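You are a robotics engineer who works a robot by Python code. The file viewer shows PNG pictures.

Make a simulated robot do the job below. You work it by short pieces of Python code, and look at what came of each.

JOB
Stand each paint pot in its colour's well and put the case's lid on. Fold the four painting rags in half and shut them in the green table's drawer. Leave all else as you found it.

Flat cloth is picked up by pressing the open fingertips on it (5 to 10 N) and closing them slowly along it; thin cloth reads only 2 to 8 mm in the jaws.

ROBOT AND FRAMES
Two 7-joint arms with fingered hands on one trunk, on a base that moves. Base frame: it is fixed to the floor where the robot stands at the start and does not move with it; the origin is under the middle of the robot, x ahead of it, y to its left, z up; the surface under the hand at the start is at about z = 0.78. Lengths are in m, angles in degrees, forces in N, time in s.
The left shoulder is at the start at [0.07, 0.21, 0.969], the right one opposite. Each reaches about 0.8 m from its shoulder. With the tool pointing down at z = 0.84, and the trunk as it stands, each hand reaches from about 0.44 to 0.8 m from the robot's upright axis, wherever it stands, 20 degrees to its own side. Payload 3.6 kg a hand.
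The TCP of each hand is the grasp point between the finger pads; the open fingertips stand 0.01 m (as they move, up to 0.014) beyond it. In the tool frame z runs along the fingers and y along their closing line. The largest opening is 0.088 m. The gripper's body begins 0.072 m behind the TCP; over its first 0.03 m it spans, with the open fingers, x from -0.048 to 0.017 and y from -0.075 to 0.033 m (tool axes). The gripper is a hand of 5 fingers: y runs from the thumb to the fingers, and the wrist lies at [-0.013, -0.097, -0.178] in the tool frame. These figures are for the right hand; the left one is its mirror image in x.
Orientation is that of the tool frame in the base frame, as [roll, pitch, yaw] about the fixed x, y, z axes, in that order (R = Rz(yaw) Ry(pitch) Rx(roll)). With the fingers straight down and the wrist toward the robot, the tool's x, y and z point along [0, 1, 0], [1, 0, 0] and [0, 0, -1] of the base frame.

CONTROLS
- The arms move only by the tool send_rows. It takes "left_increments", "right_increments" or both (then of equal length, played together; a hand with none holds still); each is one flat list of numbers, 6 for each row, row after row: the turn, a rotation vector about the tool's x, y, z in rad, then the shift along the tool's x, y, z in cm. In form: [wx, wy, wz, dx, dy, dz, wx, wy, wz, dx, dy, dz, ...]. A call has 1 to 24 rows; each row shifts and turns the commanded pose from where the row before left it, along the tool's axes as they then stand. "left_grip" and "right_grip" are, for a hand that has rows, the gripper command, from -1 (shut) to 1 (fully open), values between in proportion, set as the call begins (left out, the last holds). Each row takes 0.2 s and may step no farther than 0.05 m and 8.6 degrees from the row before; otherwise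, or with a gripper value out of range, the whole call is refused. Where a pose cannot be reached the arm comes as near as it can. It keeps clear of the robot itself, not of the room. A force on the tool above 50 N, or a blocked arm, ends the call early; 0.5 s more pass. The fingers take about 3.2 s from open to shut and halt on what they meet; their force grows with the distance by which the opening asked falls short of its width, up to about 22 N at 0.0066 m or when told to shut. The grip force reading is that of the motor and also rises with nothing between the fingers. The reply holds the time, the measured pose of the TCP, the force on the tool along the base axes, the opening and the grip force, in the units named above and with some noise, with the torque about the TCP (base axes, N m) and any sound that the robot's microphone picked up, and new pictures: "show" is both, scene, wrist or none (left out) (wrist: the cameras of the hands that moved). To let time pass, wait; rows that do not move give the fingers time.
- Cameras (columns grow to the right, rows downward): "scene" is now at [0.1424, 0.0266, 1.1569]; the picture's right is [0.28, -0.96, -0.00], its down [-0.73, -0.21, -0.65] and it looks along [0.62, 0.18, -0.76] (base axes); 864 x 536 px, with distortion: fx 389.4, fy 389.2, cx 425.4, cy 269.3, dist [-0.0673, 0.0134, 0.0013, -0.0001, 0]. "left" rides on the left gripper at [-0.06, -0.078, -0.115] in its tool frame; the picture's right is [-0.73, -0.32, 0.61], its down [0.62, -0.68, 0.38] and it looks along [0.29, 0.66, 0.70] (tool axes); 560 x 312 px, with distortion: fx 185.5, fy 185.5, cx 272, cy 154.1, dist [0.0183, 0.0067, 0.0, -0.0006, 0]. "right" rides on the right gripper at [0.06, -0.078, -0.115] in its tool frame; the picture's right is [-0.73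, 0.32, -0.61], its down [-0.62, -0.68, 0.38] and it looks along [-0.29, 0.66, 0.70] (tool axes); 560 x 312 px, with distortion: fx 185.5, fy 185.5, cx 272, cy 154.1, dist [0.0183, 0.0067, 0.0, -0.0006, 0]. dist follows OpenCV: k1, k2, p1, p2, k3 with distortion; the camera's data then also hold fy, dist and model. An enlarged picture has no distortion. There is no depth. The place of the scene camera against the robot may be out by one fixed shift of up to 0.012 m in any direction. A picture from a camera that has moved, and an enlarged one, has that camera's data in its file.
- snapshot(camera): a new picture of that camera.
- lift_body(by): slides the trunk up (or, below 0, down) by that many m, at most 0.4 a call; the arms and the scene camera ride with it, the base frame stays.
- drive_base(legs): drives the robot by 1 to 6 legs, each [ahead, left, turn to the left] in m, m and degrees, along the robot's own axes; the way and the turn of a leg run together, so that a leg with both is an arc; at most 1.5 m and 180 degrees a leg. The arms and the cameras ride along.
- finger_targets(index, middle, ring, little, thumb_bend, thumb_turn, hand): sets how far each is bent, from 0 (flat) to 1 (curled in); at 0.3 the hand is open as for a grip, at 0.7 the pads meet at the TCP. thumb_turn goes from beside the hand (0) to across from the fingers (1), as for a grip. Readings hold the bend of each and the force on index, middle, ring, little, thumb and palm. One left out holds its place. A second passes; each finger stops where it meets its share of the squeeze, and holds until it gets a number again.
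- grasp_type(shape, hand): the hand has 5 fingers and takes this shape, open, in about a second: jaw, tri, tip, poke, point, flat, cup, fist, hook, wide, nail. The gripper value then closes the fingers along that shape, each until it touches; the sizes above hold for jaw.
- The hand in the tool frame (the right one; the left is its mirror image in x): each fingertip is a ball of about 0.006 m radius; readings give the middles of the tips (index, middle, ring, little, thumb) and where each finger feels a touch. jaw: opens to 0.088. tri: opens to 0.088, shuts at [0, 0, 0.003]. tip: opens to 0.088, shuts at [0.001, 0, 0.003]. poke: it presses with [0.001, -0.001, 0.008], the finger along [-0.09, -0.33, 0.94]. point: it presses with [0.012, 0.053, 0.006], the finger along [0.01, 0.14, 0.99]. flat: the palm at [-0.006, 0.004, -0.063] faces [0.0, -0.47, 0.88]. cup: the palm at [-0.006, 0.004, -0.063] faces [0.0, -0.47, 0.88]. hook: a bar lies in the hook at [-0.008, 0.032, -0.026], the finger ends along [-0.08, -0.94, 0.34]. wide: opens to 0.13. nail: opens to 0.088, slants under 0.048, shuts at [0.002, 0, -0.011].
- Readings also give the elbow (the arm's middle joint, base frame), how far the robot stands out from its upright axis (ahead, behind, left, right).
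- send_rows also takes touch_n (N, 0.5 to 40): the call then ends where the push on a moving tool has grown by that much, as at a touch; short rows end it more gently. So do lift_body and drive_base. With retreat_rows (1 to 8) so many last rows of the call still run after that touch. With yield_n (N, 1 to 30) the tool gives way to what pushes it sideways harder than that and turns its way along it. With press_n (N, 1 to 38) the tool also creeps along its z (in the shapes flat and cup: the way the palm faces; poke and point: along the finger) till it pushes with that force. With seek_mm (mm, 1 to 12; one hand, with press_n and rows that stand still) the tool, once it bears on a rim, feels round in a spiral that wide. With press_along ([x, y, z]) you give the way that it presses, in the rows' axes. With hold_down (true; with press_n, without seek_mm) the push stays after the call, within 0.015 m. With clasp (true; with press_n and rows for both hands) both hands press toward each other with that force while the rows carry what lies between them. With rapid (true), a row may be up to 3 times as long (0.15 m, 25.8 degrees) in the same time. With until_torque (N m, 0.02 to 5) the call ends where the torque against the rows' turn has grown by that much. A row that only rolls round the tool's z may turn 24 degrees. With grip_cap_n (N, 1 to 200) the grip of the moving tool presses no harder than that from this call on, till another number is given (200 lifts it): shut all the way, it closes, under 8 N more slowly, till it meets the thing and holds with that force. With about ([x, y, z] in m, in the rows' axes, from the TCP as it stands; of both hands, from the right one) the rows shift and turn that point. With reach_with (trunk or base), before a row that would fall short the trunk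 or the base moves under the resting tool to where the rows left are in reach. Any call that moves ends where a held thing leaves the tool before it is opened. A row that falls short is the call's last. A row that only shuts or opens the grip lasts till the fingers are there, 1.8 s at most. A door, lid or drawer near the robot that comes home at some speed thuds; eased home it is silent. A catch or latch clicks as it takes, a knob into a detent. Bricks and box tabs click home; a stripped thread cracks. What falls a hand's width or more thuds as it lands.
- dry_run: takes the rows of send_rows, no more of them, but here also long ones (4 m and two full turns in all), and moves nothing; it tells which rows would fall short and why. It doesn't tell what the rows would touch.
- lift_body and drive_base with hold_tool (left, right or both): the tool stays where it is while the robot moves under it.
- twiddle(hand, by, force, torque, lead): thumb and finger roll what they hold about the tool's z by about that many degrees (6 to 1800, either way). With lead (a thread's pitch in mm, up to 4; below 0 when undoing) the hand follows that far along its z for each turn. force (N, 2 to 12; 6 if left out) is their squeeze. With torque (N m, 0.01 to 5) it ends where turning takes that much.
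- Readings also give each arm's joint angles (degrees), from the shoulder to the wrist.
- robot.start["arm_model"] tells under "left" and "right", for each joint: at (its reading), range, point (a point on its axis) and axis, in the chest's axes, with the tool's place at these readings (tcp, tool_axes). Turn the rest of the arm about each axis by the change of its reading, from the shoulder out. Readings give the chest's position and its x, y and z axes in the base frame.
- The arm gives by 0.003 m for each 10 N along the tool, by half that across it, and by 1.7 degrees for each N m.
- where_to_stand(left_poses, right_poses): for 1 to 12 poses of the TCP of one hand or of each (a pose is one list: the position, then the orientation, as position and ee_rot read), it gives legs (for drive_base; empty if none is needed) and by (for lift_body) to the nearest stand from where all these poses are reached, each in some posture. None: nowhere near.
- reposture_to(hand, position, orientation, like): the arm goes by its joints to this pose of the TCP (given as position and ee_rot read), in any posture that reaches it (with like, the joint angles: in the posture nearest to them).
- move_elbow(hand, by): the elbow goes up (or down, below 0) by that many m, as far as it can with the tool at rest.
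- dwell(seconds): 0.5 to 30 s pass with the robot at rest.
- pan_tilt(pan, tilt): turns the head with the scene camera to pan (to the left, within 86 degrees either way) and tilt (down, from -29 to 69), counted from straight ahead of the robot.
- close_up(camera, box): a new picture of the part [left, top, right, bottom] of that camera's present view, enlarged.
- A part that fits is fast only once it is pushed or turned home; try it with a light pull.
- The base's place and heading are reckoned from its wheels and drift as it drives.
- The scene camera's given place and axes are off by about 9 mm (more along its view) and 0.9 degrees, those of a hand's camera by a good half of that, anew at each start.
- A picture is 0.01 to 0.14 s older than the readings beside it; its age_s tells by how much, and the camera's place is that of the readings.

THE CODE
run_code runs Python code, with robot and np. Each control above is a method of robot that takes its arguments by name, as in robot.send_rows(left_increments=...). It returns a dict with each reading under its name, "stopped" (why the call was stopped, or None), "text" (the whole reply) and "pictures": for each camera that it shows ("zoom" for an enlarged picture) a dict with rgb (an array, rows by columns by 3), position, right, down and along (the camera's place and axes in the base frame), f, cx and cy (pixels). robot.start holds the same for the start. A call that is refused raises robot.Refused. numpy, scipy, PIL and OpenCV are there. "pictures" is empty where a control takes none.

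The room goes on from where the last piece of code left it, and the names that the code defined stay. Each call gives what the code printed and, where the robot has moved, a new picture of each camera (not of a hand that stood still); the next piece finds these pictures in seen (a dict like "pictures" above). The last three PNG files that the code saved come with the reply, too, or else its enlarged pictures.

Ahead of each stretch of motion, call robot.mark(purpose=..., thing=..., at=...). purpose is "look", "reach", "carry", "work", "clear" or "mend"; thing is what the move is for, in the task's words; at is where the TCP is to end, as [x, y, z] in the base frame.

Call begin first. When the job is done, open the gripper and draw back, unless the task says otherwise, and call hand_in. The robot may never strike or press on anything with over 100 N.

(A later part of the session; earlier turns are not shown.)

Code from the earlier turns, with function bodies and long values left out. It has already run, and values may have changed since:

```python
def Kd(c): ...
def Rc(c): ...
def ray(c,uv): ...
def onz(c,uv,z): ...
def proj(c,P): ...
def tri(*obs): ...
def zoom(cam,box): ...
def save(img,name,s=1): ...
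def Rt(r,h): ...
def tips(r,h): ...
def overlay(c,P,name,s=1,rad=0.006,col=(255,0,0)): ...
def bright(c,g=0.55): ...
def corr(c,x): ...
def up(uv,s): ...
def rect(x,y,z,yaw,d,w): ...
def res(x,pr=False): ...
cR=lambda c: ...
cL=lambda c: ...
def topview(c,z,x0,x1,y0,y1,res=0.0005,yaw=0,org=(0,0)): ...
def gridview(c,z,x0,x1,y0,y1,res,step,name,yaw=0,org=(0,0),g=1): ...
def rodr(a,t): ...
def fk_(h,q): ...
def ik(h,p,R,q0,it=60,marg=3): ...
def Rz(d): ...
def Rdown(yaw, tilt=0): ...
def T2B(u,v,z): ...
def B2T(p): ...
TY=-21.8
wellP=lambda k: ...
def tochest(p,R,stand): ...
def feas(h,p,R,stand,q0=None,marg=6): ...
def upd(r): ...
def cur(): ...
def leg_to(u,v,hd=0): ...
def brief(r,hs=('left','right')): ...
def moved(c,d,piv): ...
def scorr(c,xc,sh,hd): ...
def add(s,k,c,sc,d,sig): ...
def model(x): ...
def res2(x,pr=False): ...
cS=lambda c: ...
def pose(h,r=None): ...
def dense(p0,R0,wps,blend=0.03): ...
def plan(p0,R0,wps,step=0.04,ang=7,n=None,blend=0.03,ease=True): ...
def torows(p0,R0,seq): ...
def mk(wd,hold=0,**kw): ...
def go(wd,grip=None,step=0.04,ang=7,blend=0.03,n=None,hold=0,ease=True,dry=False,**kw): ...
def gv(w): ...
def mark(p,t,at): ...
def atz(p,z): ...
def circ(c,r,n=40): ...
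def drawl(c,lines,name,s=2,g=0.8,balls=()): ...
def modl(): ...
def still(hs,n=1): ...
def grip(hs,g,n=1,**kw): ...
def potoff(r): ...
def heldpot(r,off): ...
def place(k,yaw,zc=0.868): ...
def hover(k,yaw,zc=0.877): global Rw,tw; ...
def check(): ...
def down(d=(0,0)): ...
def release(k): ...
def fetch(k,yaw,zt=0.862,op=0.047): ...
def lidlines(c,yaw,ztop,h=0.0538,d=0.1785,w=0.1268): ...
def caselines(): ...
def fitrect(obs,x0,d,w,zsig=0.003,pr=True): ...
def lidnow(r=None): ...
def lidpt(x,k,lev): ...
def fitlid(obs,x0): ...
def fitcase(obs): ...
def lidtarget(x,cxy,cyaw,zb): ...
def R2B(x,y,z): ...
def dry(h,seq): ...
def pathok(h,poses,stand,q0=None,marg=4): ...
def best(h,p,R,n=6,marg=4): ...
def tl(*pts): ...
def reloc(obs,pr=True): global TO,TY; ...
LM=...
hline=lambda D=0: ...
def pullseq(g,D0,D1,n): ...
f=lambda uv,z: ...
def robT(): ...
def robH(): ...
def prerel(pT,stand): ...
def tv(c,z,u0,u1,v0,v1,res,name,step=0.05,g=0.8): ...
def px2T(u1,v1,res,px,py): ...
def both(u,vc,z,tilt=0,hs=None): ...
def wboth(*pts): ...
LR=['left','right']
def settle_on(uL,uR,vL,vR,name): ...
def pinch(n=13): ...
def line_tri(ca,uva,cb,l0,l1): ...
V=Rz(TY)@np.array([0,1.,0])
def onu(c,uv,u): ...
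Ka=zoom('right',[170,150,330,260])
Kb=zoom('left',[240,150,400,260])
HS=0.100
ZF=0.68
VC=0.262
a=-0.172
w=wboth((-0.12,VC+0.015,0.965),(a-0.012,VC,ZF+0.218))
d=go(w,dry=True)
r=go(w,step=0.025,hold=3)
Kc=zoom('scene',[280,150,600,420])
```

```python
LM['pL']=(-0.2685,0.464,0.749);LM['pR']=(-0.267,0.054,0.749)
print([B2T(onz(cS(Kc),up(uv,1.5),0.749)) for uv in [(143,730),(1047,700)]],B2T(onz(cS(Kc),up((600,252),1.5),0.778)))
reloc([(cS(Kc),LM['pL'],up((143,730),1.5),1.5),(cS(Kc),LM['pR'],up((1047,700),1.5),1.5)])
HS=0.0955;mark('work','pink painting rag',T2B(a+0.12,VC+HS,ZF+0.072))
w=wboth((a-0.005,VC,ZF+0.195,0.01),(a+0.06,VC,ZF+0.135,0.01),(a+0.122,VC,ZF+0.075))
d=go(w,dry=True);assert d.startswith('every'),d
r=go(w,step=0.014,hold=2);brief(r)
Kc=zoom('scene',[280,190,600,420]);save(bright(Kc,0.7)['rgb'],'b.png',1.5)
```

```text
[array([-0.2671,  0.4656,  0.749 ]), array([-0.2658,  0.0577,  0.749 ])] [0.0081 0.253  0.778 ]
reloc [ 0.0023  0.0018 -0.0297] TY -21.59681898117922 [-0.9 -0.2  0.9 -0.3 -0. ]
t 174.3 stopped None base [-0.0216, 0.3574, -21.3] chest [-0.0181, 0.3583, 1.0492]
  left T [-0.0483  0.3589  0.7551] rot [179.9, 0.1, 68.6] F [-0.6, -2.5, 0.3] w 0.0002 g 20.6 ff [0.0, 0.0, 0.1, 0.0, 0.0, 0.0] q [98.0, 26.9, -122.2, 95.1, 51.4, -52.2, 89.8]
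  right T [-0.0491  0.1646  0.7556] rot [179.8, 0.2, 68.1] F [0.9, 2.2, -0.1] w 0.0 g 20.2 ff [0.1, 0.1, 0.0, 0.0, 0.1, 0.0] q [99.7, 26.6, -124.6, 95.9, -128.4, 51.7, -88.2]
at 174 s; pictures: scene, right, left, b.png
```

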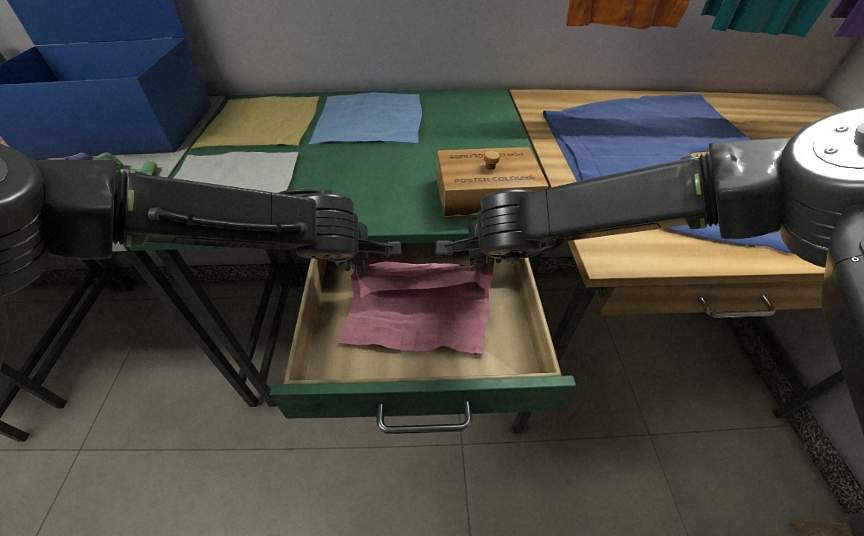

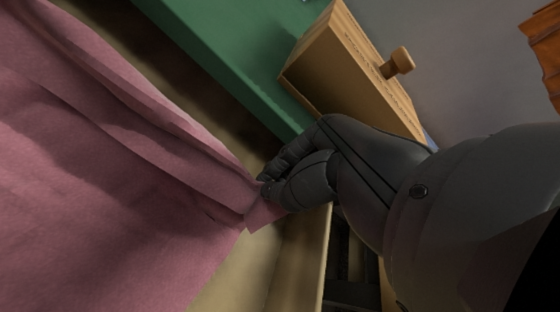

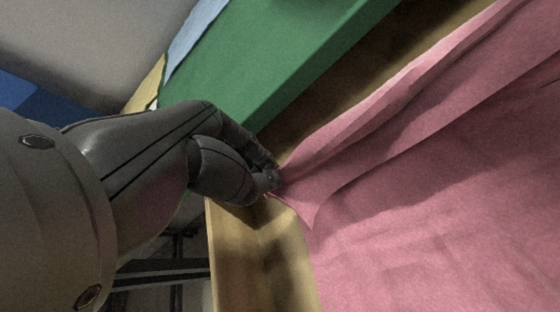

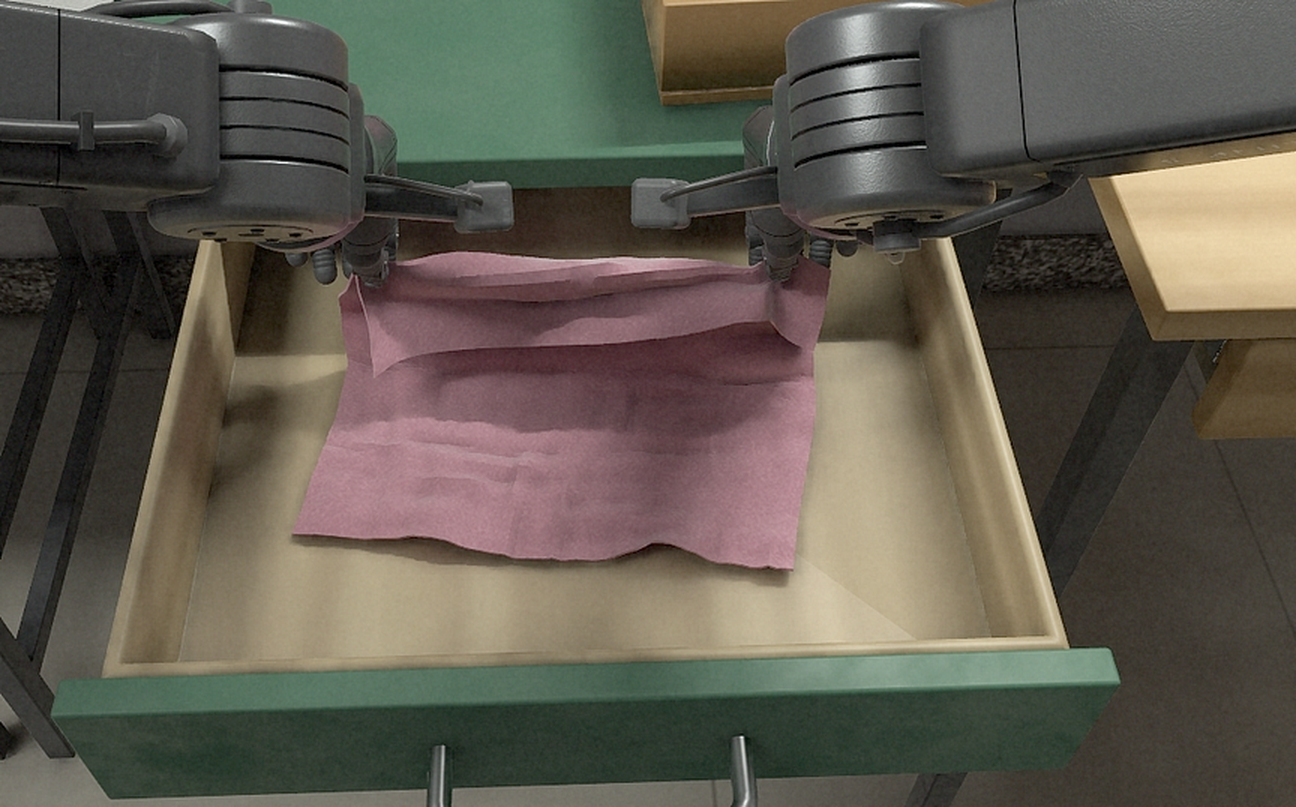

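```python
for uv in [(293,534),(793,570),(540,560)]: print(B2T(onz(cS(Kc),up(uv,1.5),0.683)))
print('flap',B2T(tri((cS(Kc),up((375,375),1.5)),(cL(seen['left']),(312,231)))[0]),B2T(tri((cS(Kc),up((812,348),1.5)),(cR(seen['right']),(250,233)))[0]))
```

```text
[-0.151   0.3976  0.683 ]
[-0.1776  0.1622  0.683 ]
[-0.1687  0.2802  0.683 ]
flap [-0.0858  0.3592  0.7204] [-0.0771  0.1441  0.7224]
at 174 s; pictures: none, as the robot has not moved
```

```python
Ry=Rdown(TY-7);Rh2=Rdown(TY-4)
w={'left':[(T2B(-0.082,0.372,0.742),Rh2,0.015),(T2B(-0.108,0.381,0.723),Ry,0.006),(T2B(-0.102,0.380,0.699),Ry)],
   'right':[(T2B(-0.103,0.182,0.745),Rh2,0.015),(T2B(-0.141,0.194,0.722),Ry,0.006),(T2B(-0.135,0.193,0.699),Ry)]}
mark('work','pink painting rag',T2B(-0.102,0.380,0.699))
d=go(w,dry=True);assert d.startswith('every'),d
r=go(w,step=0.011,hold=1);brief(r)
Kc=zoom('scene',[310,240,540,400]);save(bright(Kc,0.7)['rgb'],'b.png',1.5)
```

```text
t 177.4 stopped None base [-0.0216, 0.3574, -21.3] chest [-0.0183, 0.3587, 1.0485]
  left T [-0.1022  0.3813  0.6993] rot [179.9, -0.1, 61.3] F [-0.6, -0.6, 1.0] w 0.0002 g 19.9 ff [0.1, 0.0, 0.1, 0.1, 0.0, 0.0] q [91.0, 34.8, -123.6, 104.7, 35.9, -50.2, 92.4]
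  right T [-0.1352  0.1927  0.699 ] rot [179.9, 0.3, 61.5] F [0.0, 0.4, 0.0] w 0.0 g 20.1 ff [0.0, 0.0, 0.1, 0.1, 0.1, 0.1] q [92.7, 22.9, -126.2, 108.2, -140.8, 66.3, -64.8]
at 177 s; pictures: scene, right, left, b.png
```

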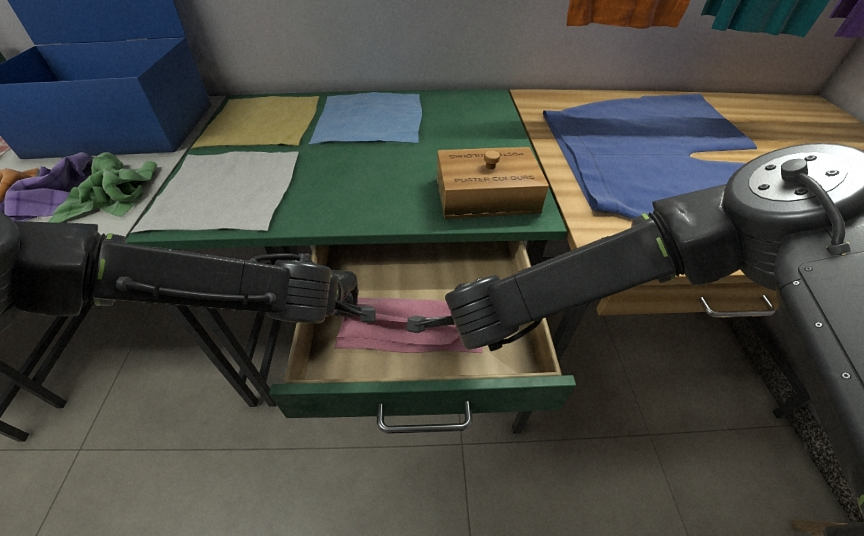

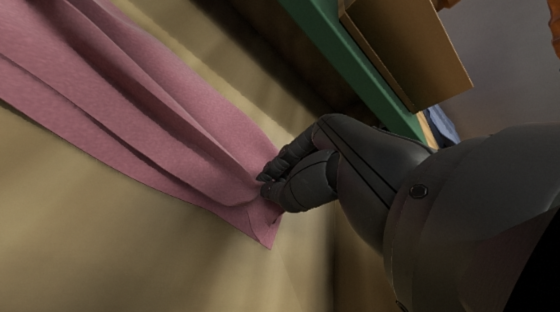

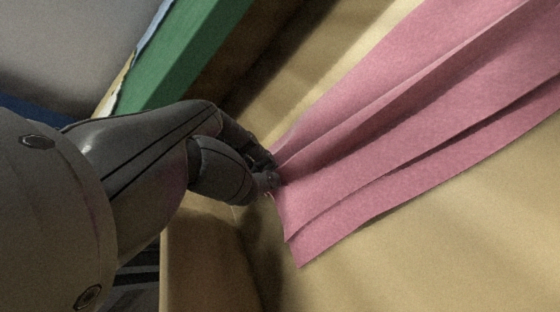

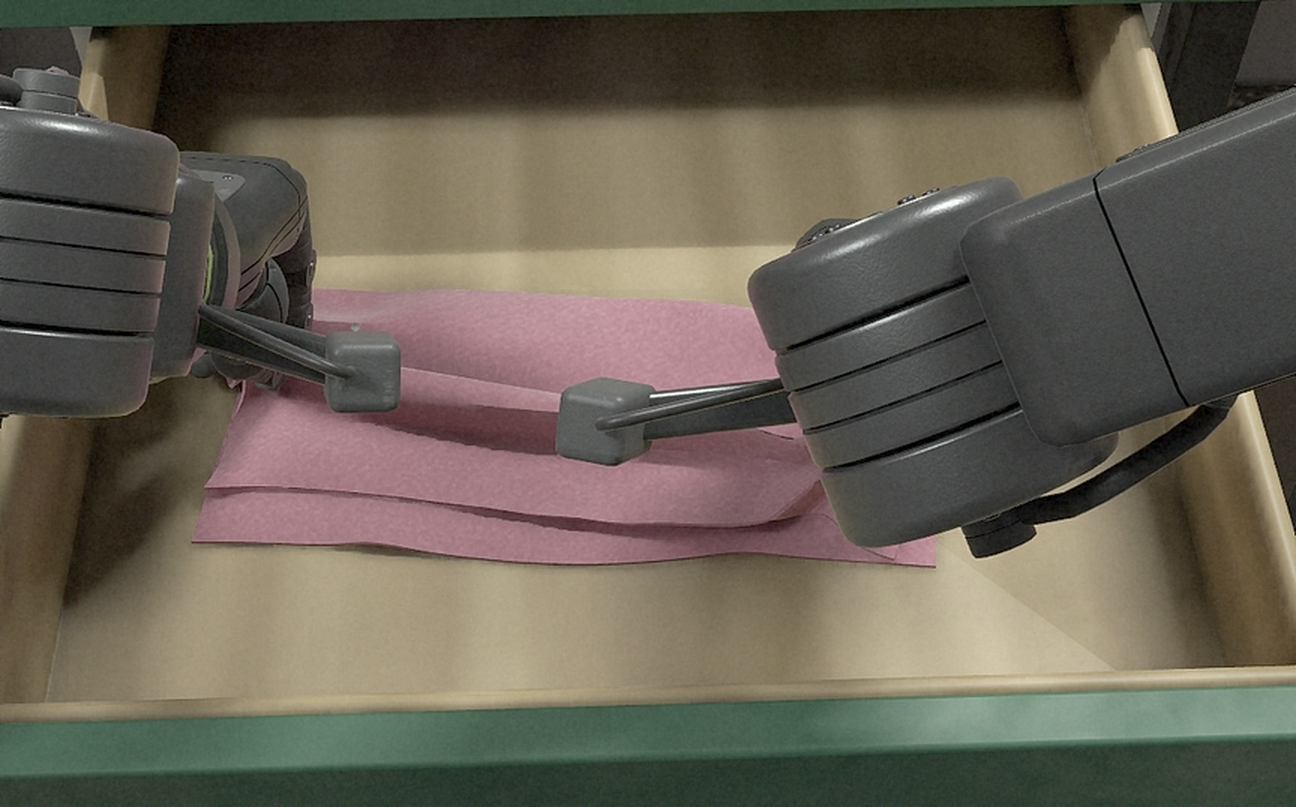

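```python
for uv in [(192,541),(205,488),(936,567),(893,560),(600,564),(620,521),(500,290)]: print(B2T(onz(cS(Kc),up(uv,1.5),0.685)))
pl,Rl=pose('left');mark('clear','pink painting rag',pl)
r=grip(LR,gv(0.036));brief(r)
Kc=zoom('scene',[310,240,540,400]);save(bright(Kc,0.7)['rgb'],'b.png',1.5)
```

```text
[-0.1609  0.4024  0.685 ]
[-0.141   0.4006  0.685 ]
[-0.1778  0.1627  0.685 ]
[-0.1748  0.1762  0.685 ]
[-0.1734  0.2704  0.685 ]
[-0.1578  0.2637  0.685 ]
[-0.0614  0.3048  0.685 ]
t 178.6 stopped None base [-0.0216, 0.3574, -21.3] chest [-0.0183, 0.3587, 1.0485]
  left T [-0.1022  0.3814  0.6991] rot [179.9, -0.1, 61.3] F [-0.2, -0.1, 0.6] w 0.0361 g 0.1 ff [0.0, 0.1, 0.0, 0.1, 0.0, 0.0] q [90.9, 34.9, -123.6, 104.7, 35.9, -50.2, 92.4]
  right T [-0.1352  0.1925  0.6989] rot [179.9, 0.3, 61.5] F [-0.3, 0.0, 0.2] w 0.0357 g 0.1 ff [0.0, 0.0, 0.1, 0.1, 0.1, 0.1] q [92.7, 22.9, -126.2, 108.2, -140.9, 66.3, -64.8]
at 179 s; pictures: scene, right, left, b.png
```

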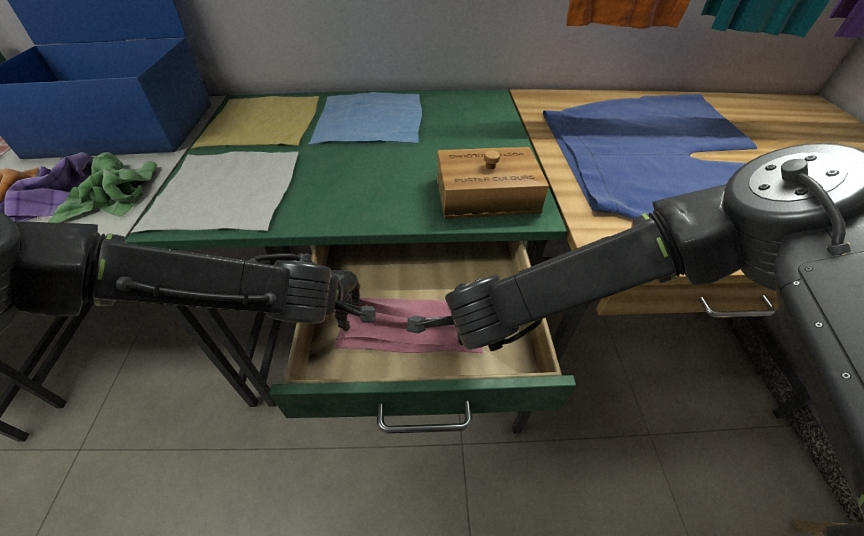

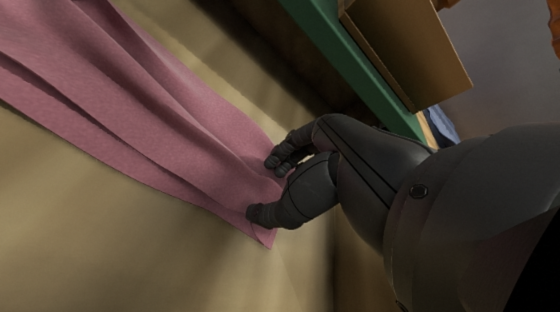

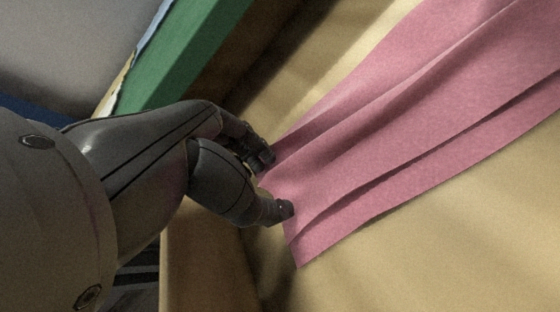

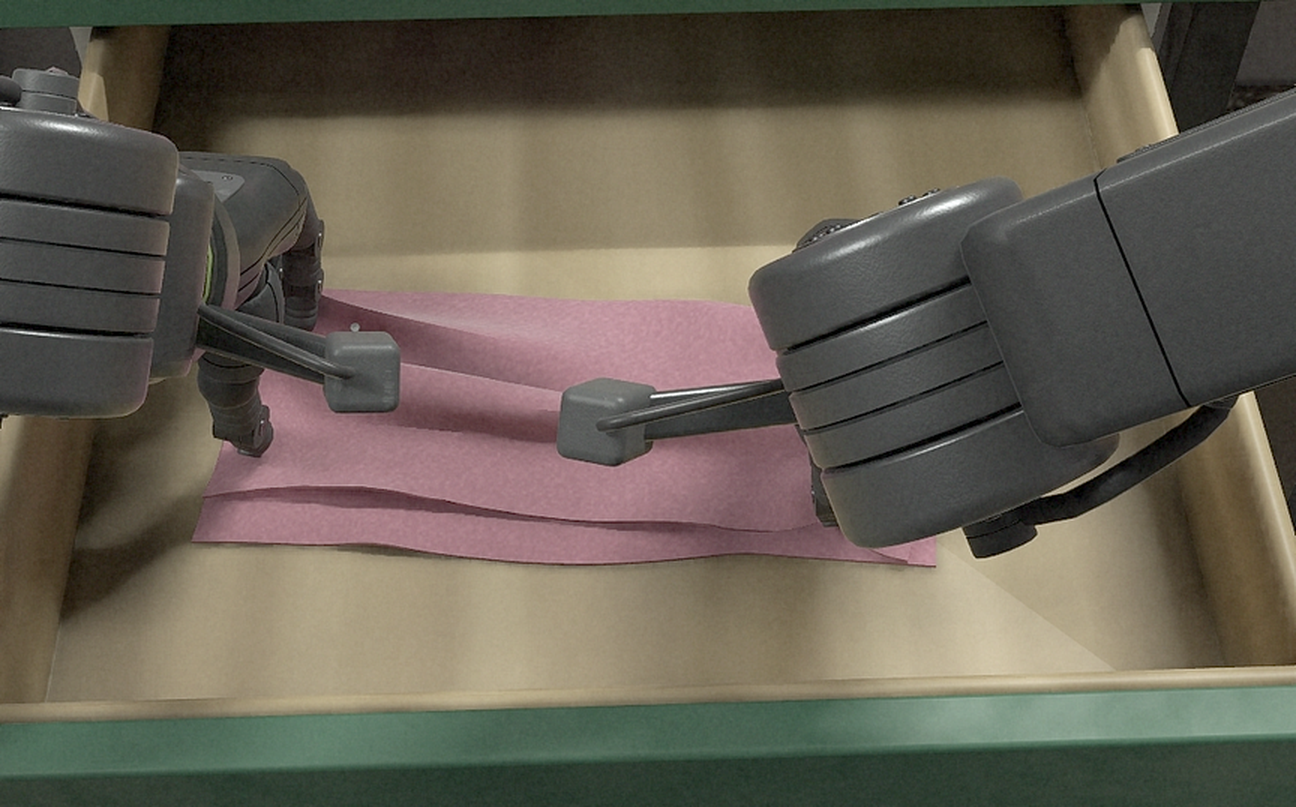

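```python
pl,Rl=pose('left');pr,Rr=pose('right');mark('work','pink painting rag',pl-[0,0,0.005])
r=upd(robot.send_rows(**{h+'_increments':[0,0,0,0,0,0.3]+[0.]*18 for h in LR},press_n=3));brief(r)
r=upd(robot.send_rows(**still(LR,1),left_grip=gv(0.07),right_grip=gv(0.06),press_n=3));brief(r)
Kc=zoom('scene',[310,240,540,400]);save(bright(Kc,0.7)['rgb'],'b.png',1.5)
for uv in [(192,541)]: pass
```

```text
t 179.9 stopped None base [-0.0216, 0.3574, -21.3] chest [-0.019, 0.3589, 1.0486]
  left T [-0.1021  0.3809  0.6955] rot [179.9, -0.1, 61.2] F [0.2, 0.0, 2.9] w 0.0361 g 0.1 ff [0.1, 0.0, 0.0, 0.0, 0.0, 0.0] q [90.3, 34.6, -123.5, 104.1, 35.4, -50.0, 92.5]
  right T [-0.1347  0.193   0.6941] rot [179.9, 0.3, 61.5] F [0.1, -0.3, 4.1] w 0.0361 g 0.0 ff [0.1, 0.1, 0.0, 0.1, 0.0, 0.1] q [92.0, 22.5, -126.3, 107.4, -141.4, 66.0, -64.7]
t 181.2 stopped None base [-0.0216, 0.3574, -21.3] chest [-0.0186, 0.3588, 1.0485]
  left T [-0.1016  0.3811  0.6951] rot [179.8, -0.1, 61.3] F [0.9, -0.5, 2.4] w 0.0695 g 0.0 ff [0.0, 0.0, 0.0, 0.0, 0.0, 0.0] q [90.2, 34.6, -123.5, 104.1, 35.3, -50.0, 92.6]
  right T [-0.1347  0.1926  0.6938] rot [179.7, 0.3, 61.5] F [0.7, -0.2, 1.7] w 0.0367 g 6.7 ff [0.1, 0.0, 0.0, 0.1, 0.1, 0.0] q [91.9, 22.6, -126.4, 107.5, -141.7, 66.1, -64.4]
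at 181 s; pictures: scene, right, left, b.png
```

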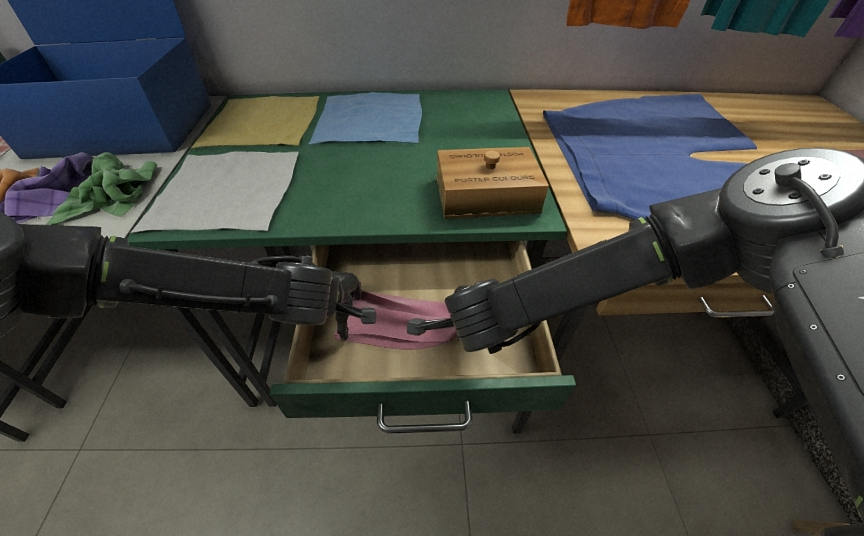

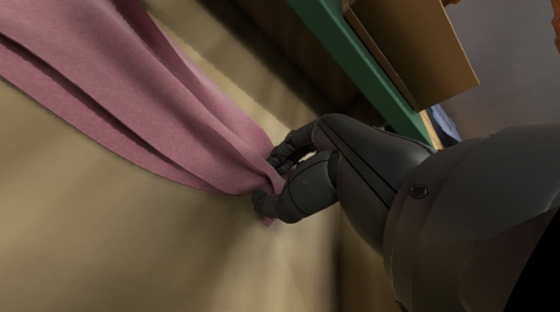

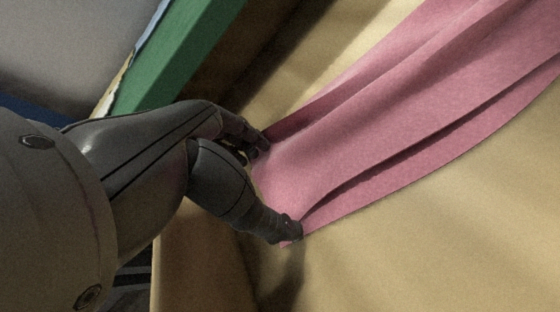

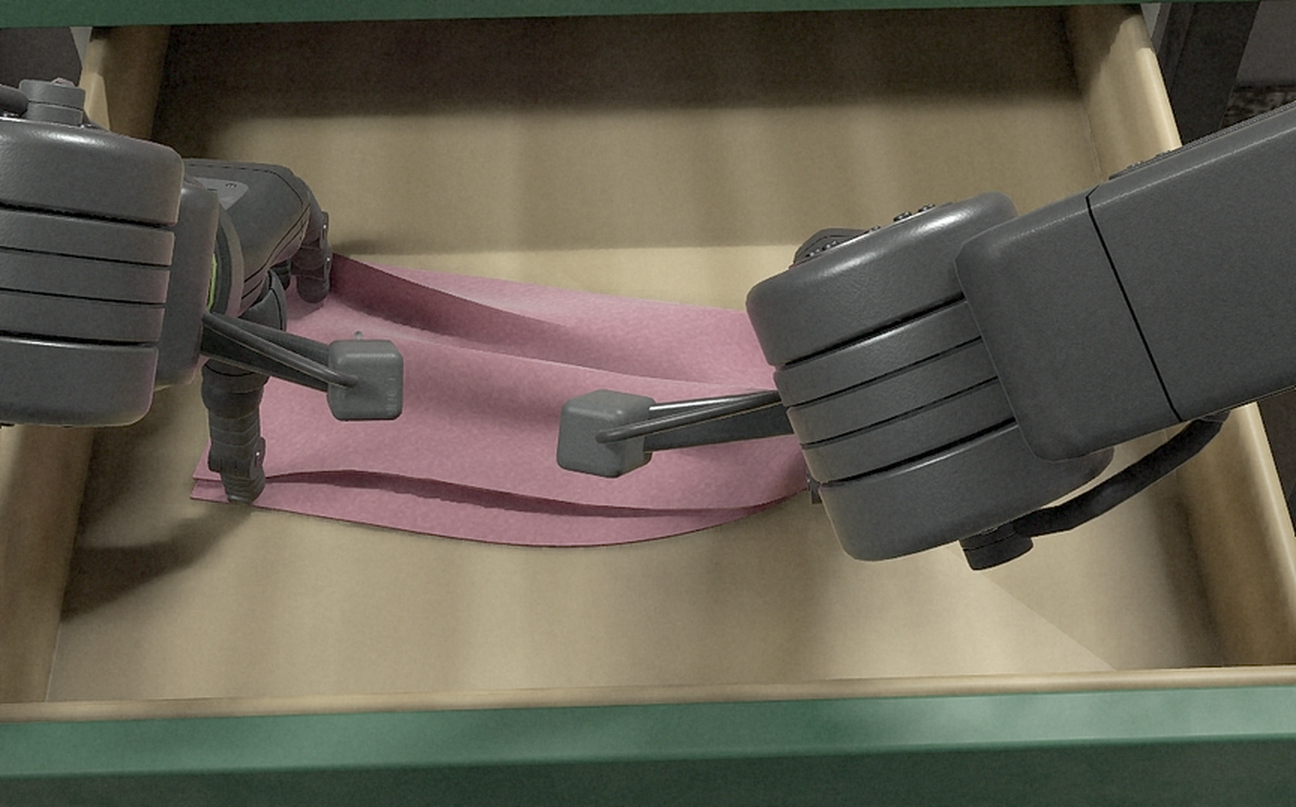

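```python
r=cur();print(r['right_fingertips'],r['right_bend'],r['left_fingertips'],r['text'].splitlines()[-1])
Ka=zoom('right',[190,115,350,255]);save(bright(Ka,0.6)['rgb'],'a.png',2.2)
Kb=zoom('left',[200,100,560,300]);save(bright(Kb,0.7)['rgb'],'c.png',2.2)
```

```text
[[0.0048, 0.0227, 0.0029], [-0.0092, 0.0308, 0.0034], [-0.0223, 0.0295, -0.0003], [-0.0364, 0.0313, -0.0097], [0.0012, -0.0138, 0.0014]] [0.54, 0.48, 0.48, 0.48, 0.6, 1.0] [[-0.0044, 0.0402, 0.0043], [0.0089, 0.0436, 0.0035], [0.0232, 0.0411, 0.0001], [0.0365, 0.0413, -0.0128], [-0.0002, -0.0415, 0.0013]] head pan, tilt: [-2.9, 47.0]
at 182 s; pictures: a.png, c.png
```

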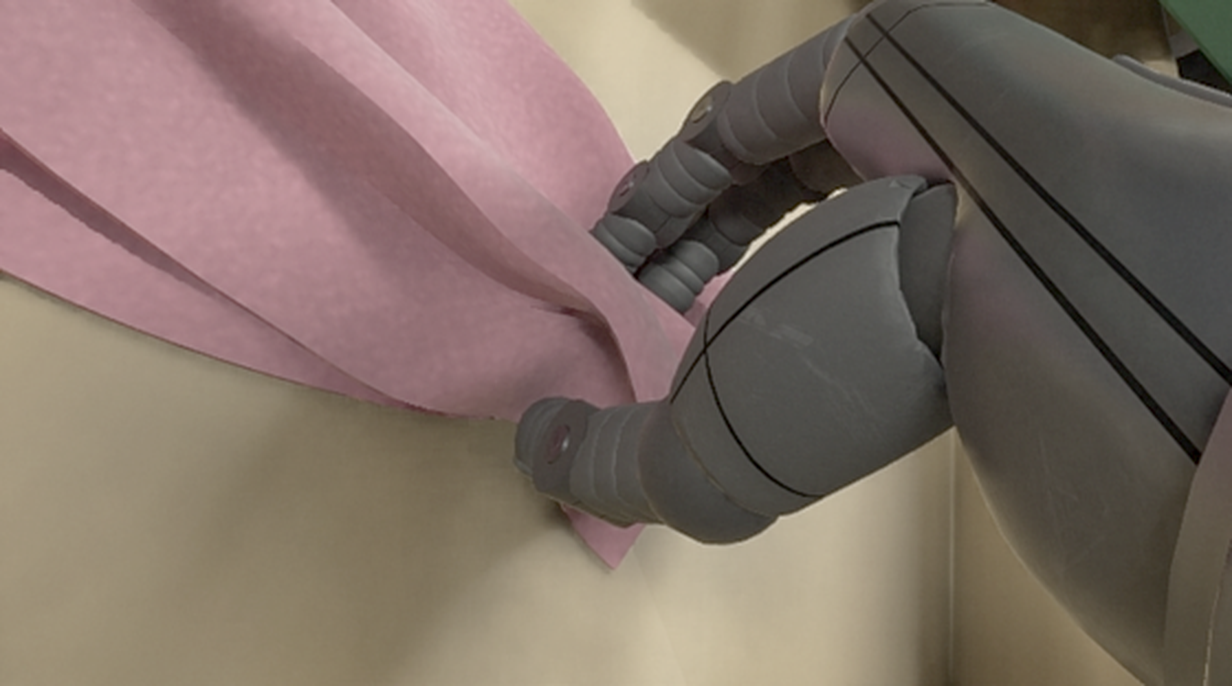

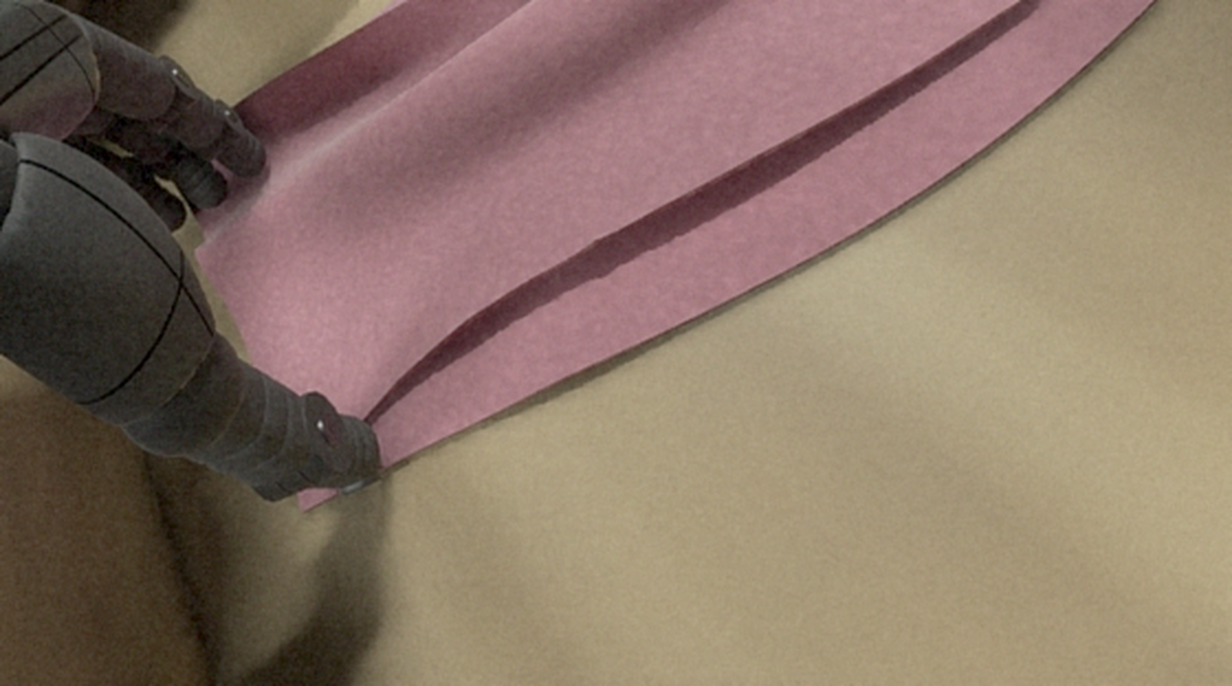

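```python
pl,Rl=pose('left');pr,Rr=pose('right');mark('clear','pink painting rag',pl+[0,0,0.03])
r=go({'left':[(pl+[0,0,0.028],Rl)],'right':[(pr+[0,0,0.028],Rr)]},n=5,hold=1);brief(r);print(r['right_fingertips'])
Ka=zoom('right',[130,90,350,290]);save(bright(Ka,0.6)['rgb'],'a.png',2.2)
Kc=zoom('scene',[310,240,540,400]);save(bright(Kc,0.7)['rgb'],'b.png',1.5)
```

```text
t 183.4 stopped None base [-0.0216, 0.3574, -21.3] chest [-0.0184, 0.3588, 1.0485]
  left T [-0.1023  0.3812  0.7225] rot [179.9, -0.1, 61.3] F [0.4, -0.4, 0.1] w 0.0691 g 0.1 ff [0.0, 0.0, 0.0, 0.0, 0.0, 0.0] q [93.6, 36.1, -122.5, 107.1, 39.1, -51.7, 90.2]
  right T [-0.1351  0.1928  0.7212] rot [179.9, 0.3, 61.5] F [0.4, 0.0, -0.9] w 0.0632 g 0.0 ff [0.1, 0.0, 0.0, 0.0, 0.0, 0.0] q [95.4, 23.9, -125.0, 110.5, -138.2, 67.4, -66.2]
[[0.0045, 0.036, 0.0033], [-0.0083, 0.0356, 0.0039], [-0.0234, 0.035, 0.0007], [-0.0361, 0.0371, -0.011], [-0.0003, -0.0369, 0.0031]]
at 183 s; pictures: scene, right, left, a.png, b.png
```

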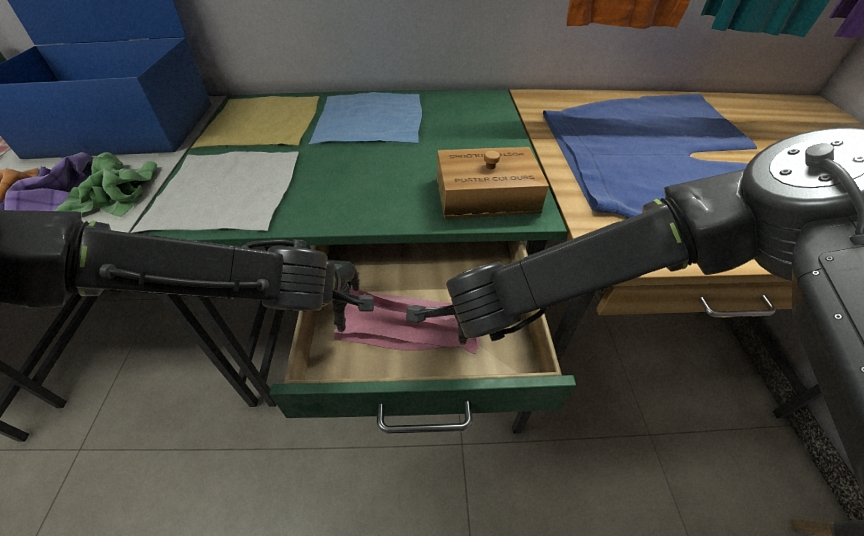

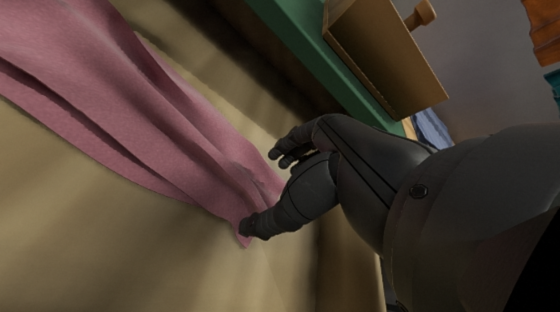

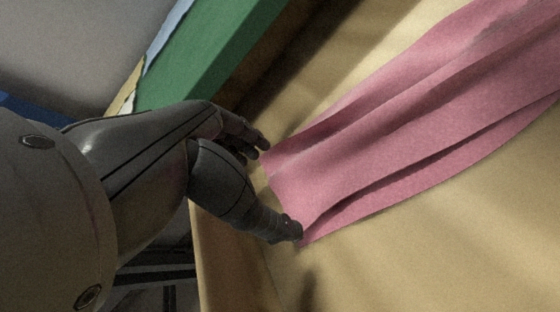

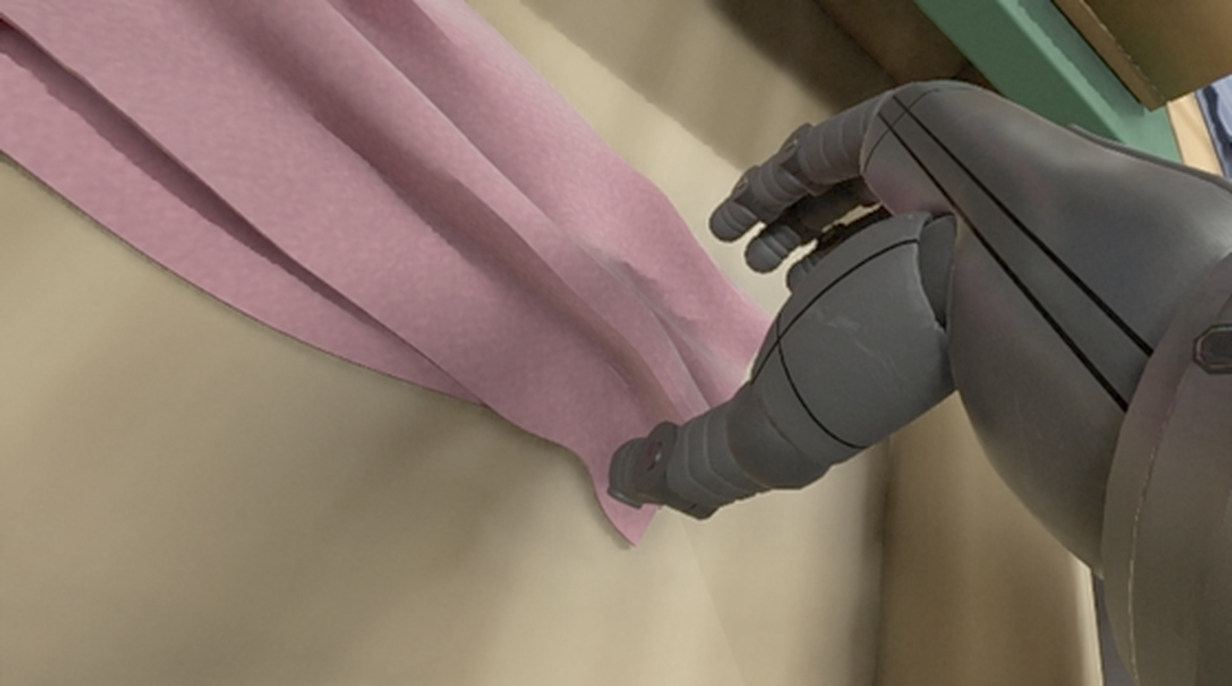

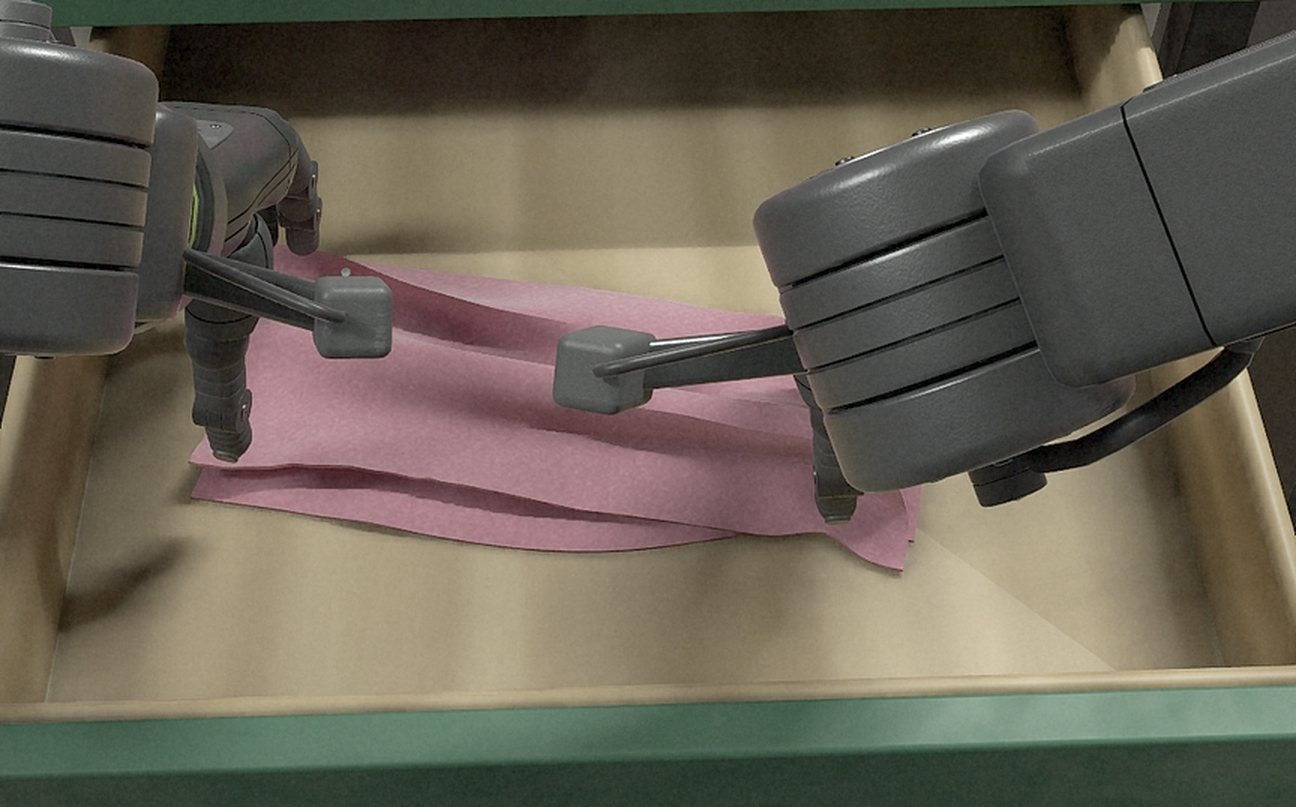

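```python
STW=(-0.60,0.56);hd=cur()['robot x, y, heading'][2];HS=0.097
tL=prerel((0.052,0.648+HS,0.845),STW);tR=prerel((0.052,0.648-HS,0.845),STW);print(B2T(tL),B2T(tR))
pl,Rl=pose('left');pr,Rr=pose('right');mark('reach','white painting rag',T2B(0.052,0.648+HS,0.793))
w={'left':[(atz(pl,0.83),Rl,0.05),(tL,Rdown(hd))],'right':[(atz(pr,0.83)+V*0.02,Rr,0.05),(tR,Rdown(hd))]}
d=go(w,dry=True);assert d.startswith('every'),d
r=go(w,grip=gv(0.05),step=0.035);brief(r)
Kp=zoom('scene',[310,260,540,390]);save(bright(Kp,0.7)['rgb'],'b.png',1.5)
mark('look','white painting rag',cur()['left_position'])
r=upd(robot.pan_tilt(pan=84,tilt=58));Sx=r['pictures']['scene']
```

```text
[0.0143 0.4477 0.845 ] [0.0153 0.2537 0.845 ]
t 185.8 stopped None base [-0.0216, 0.3574, -21.3] chest [-0.0177, 0.3589, 1.0493]
  left T [0.0141 0.4471 0.8455] rot [179.9, -0.2, 68.4] F [-0.2, -0.3, 0.3] w 0.0496 g 0.0 ff [0.0, 0.1, 0.0, 0.0, 0.0, 0.1] q [105.3, 35.4, -118.3, 84.3, 71.1, -48.9, 60.5]
  right T [0.0155 0.2541 0.8457] rot [-179.8, -0.4, 68.6] F [0.1, -0.3, -0.1] w 0.0489 g 0.0 ff [0.0, 0.0, 0.0, 0.0, 0.0, 0.0] q [100.9, 11.3, -112.6, 72.0, -109.3, 57.2, -108.1]
at 188 s; pictures: scene, right, left, b.png
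```

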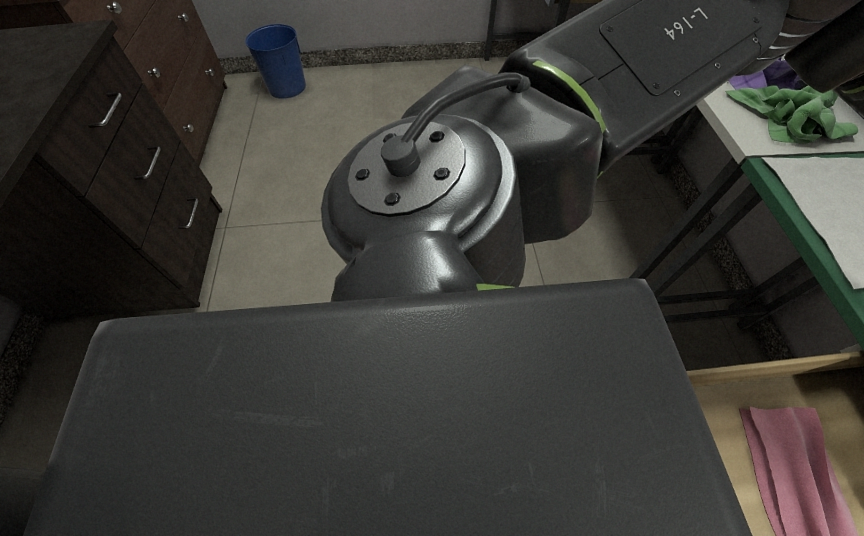

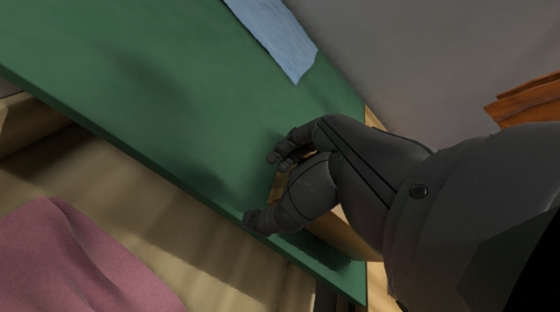

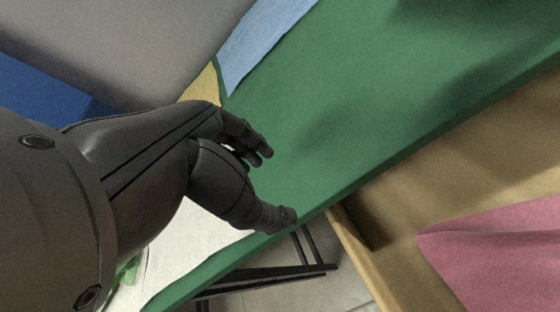

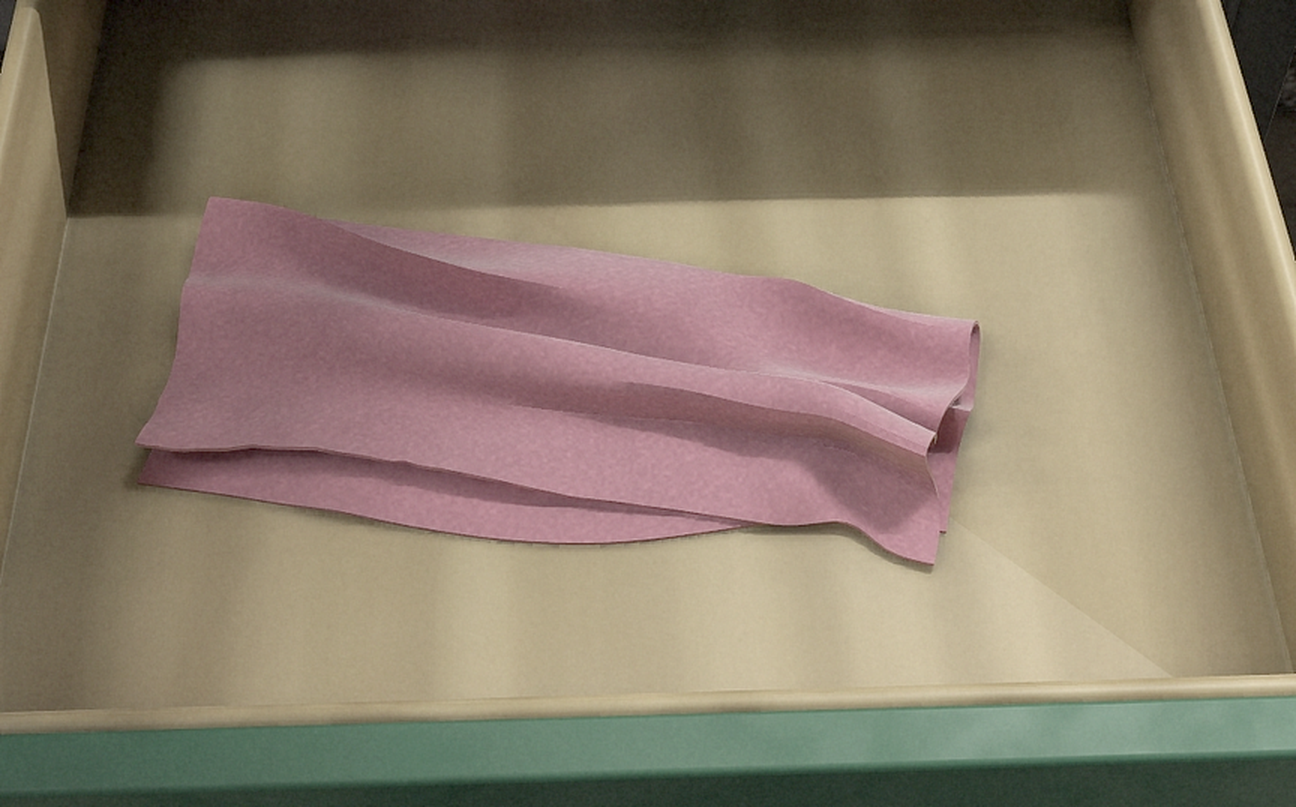

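```python
for uv in [(200,305),(222,210),(197,168),(226,88),(50,320),(285,97)]: print('floor',uv,B2T(onz(cS(Sx),uv,0)))
Kq=zoom('scene',[710,390,864,536]);save(bright(Kq,0.7)['rgb'],'a.png',1.4)
for n,uv in dict(topL=(136,442),botL=(138,483),foldL=(210,198),topR=(933,567),botR=(945,531),foldR=(975,321),ridgeR=(932,440),botM=(570,543),topM=(570,495),foldM=(570,248)).items():
    print(n,[B2T(onz(cS(Kp),up(uv,1.5),z))[:2] for z in (0.683,0.69,0.70)])
print('foldL',B2T(tri((cS(Kp),up((210,198),1.5)),(cL(seen['left']),(415,234)))[0]),B2T(tri((cS(Kp),up((210,198),1.5)),(cR(seen['right']),(43,196)))[0]))
```

```text
floor (200, 305) [-1.332   0.9967  0.    ]
floor (222, 210) [-1.3345  1.4328  0.    ]
floor (197, 168) [-1.5012  1.6953  0.    ]
floor (226, 88) [-1.4874  2.2947  0.    ]
floor (50, 320) [-1.8875  0.9816  0.    ]
floor (285, 97) [-1.1551  2.1711  0.    ]
topL [array([-0.129 ,  0.4076]), array([-0.1335,  0.4058]), array([-0.14  ,  0.4032])]
botL [array([-0.1433,  0.4052]), array([-0.1476,  0.4034]), array([-0.1539,  0.4009])]
foldL [array([-0.0351,  0.3952]), array([-0.0409,  0.3936]), array([-0.049 ,  0.3912])]
topR [array([-0.1783,  0.1734]), array([-0.1822,  0.1745]), array([-0.1878,  0.1762])]
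botR [array([-0.1667,  0.1685]), array([-0.1707,  0.1697]), array([-0.1766,  0.1715])]
foldR [array([-0.0923,  0.1499]), array([-0.0973,  0.1514]), array([-0.1045,  0.1535])]
ridgeR [array([-0.1356,  0.1686]), array([-0.1401,  0.1698]), array([-0.1464,  0.1716])]
botM [array([-0.1673,  0.2776]), array([-0.1713,  0.2774]), array([-0.1771,  0.2772])]
topM [array([-0.1513,  0.2775]), array([-0.1555,  0.2773]), array([-0.1616,  0.2771])]
foldM [array([-0.0595,  0.2769]), array([-0.0649,  0.2767]), array([-0.0727,  0.2765])]
foldL [-0.043   0.3919  0.693 ] [-0.0451  0.3916  0.6949]
at 188 s; pictures: a.png
```

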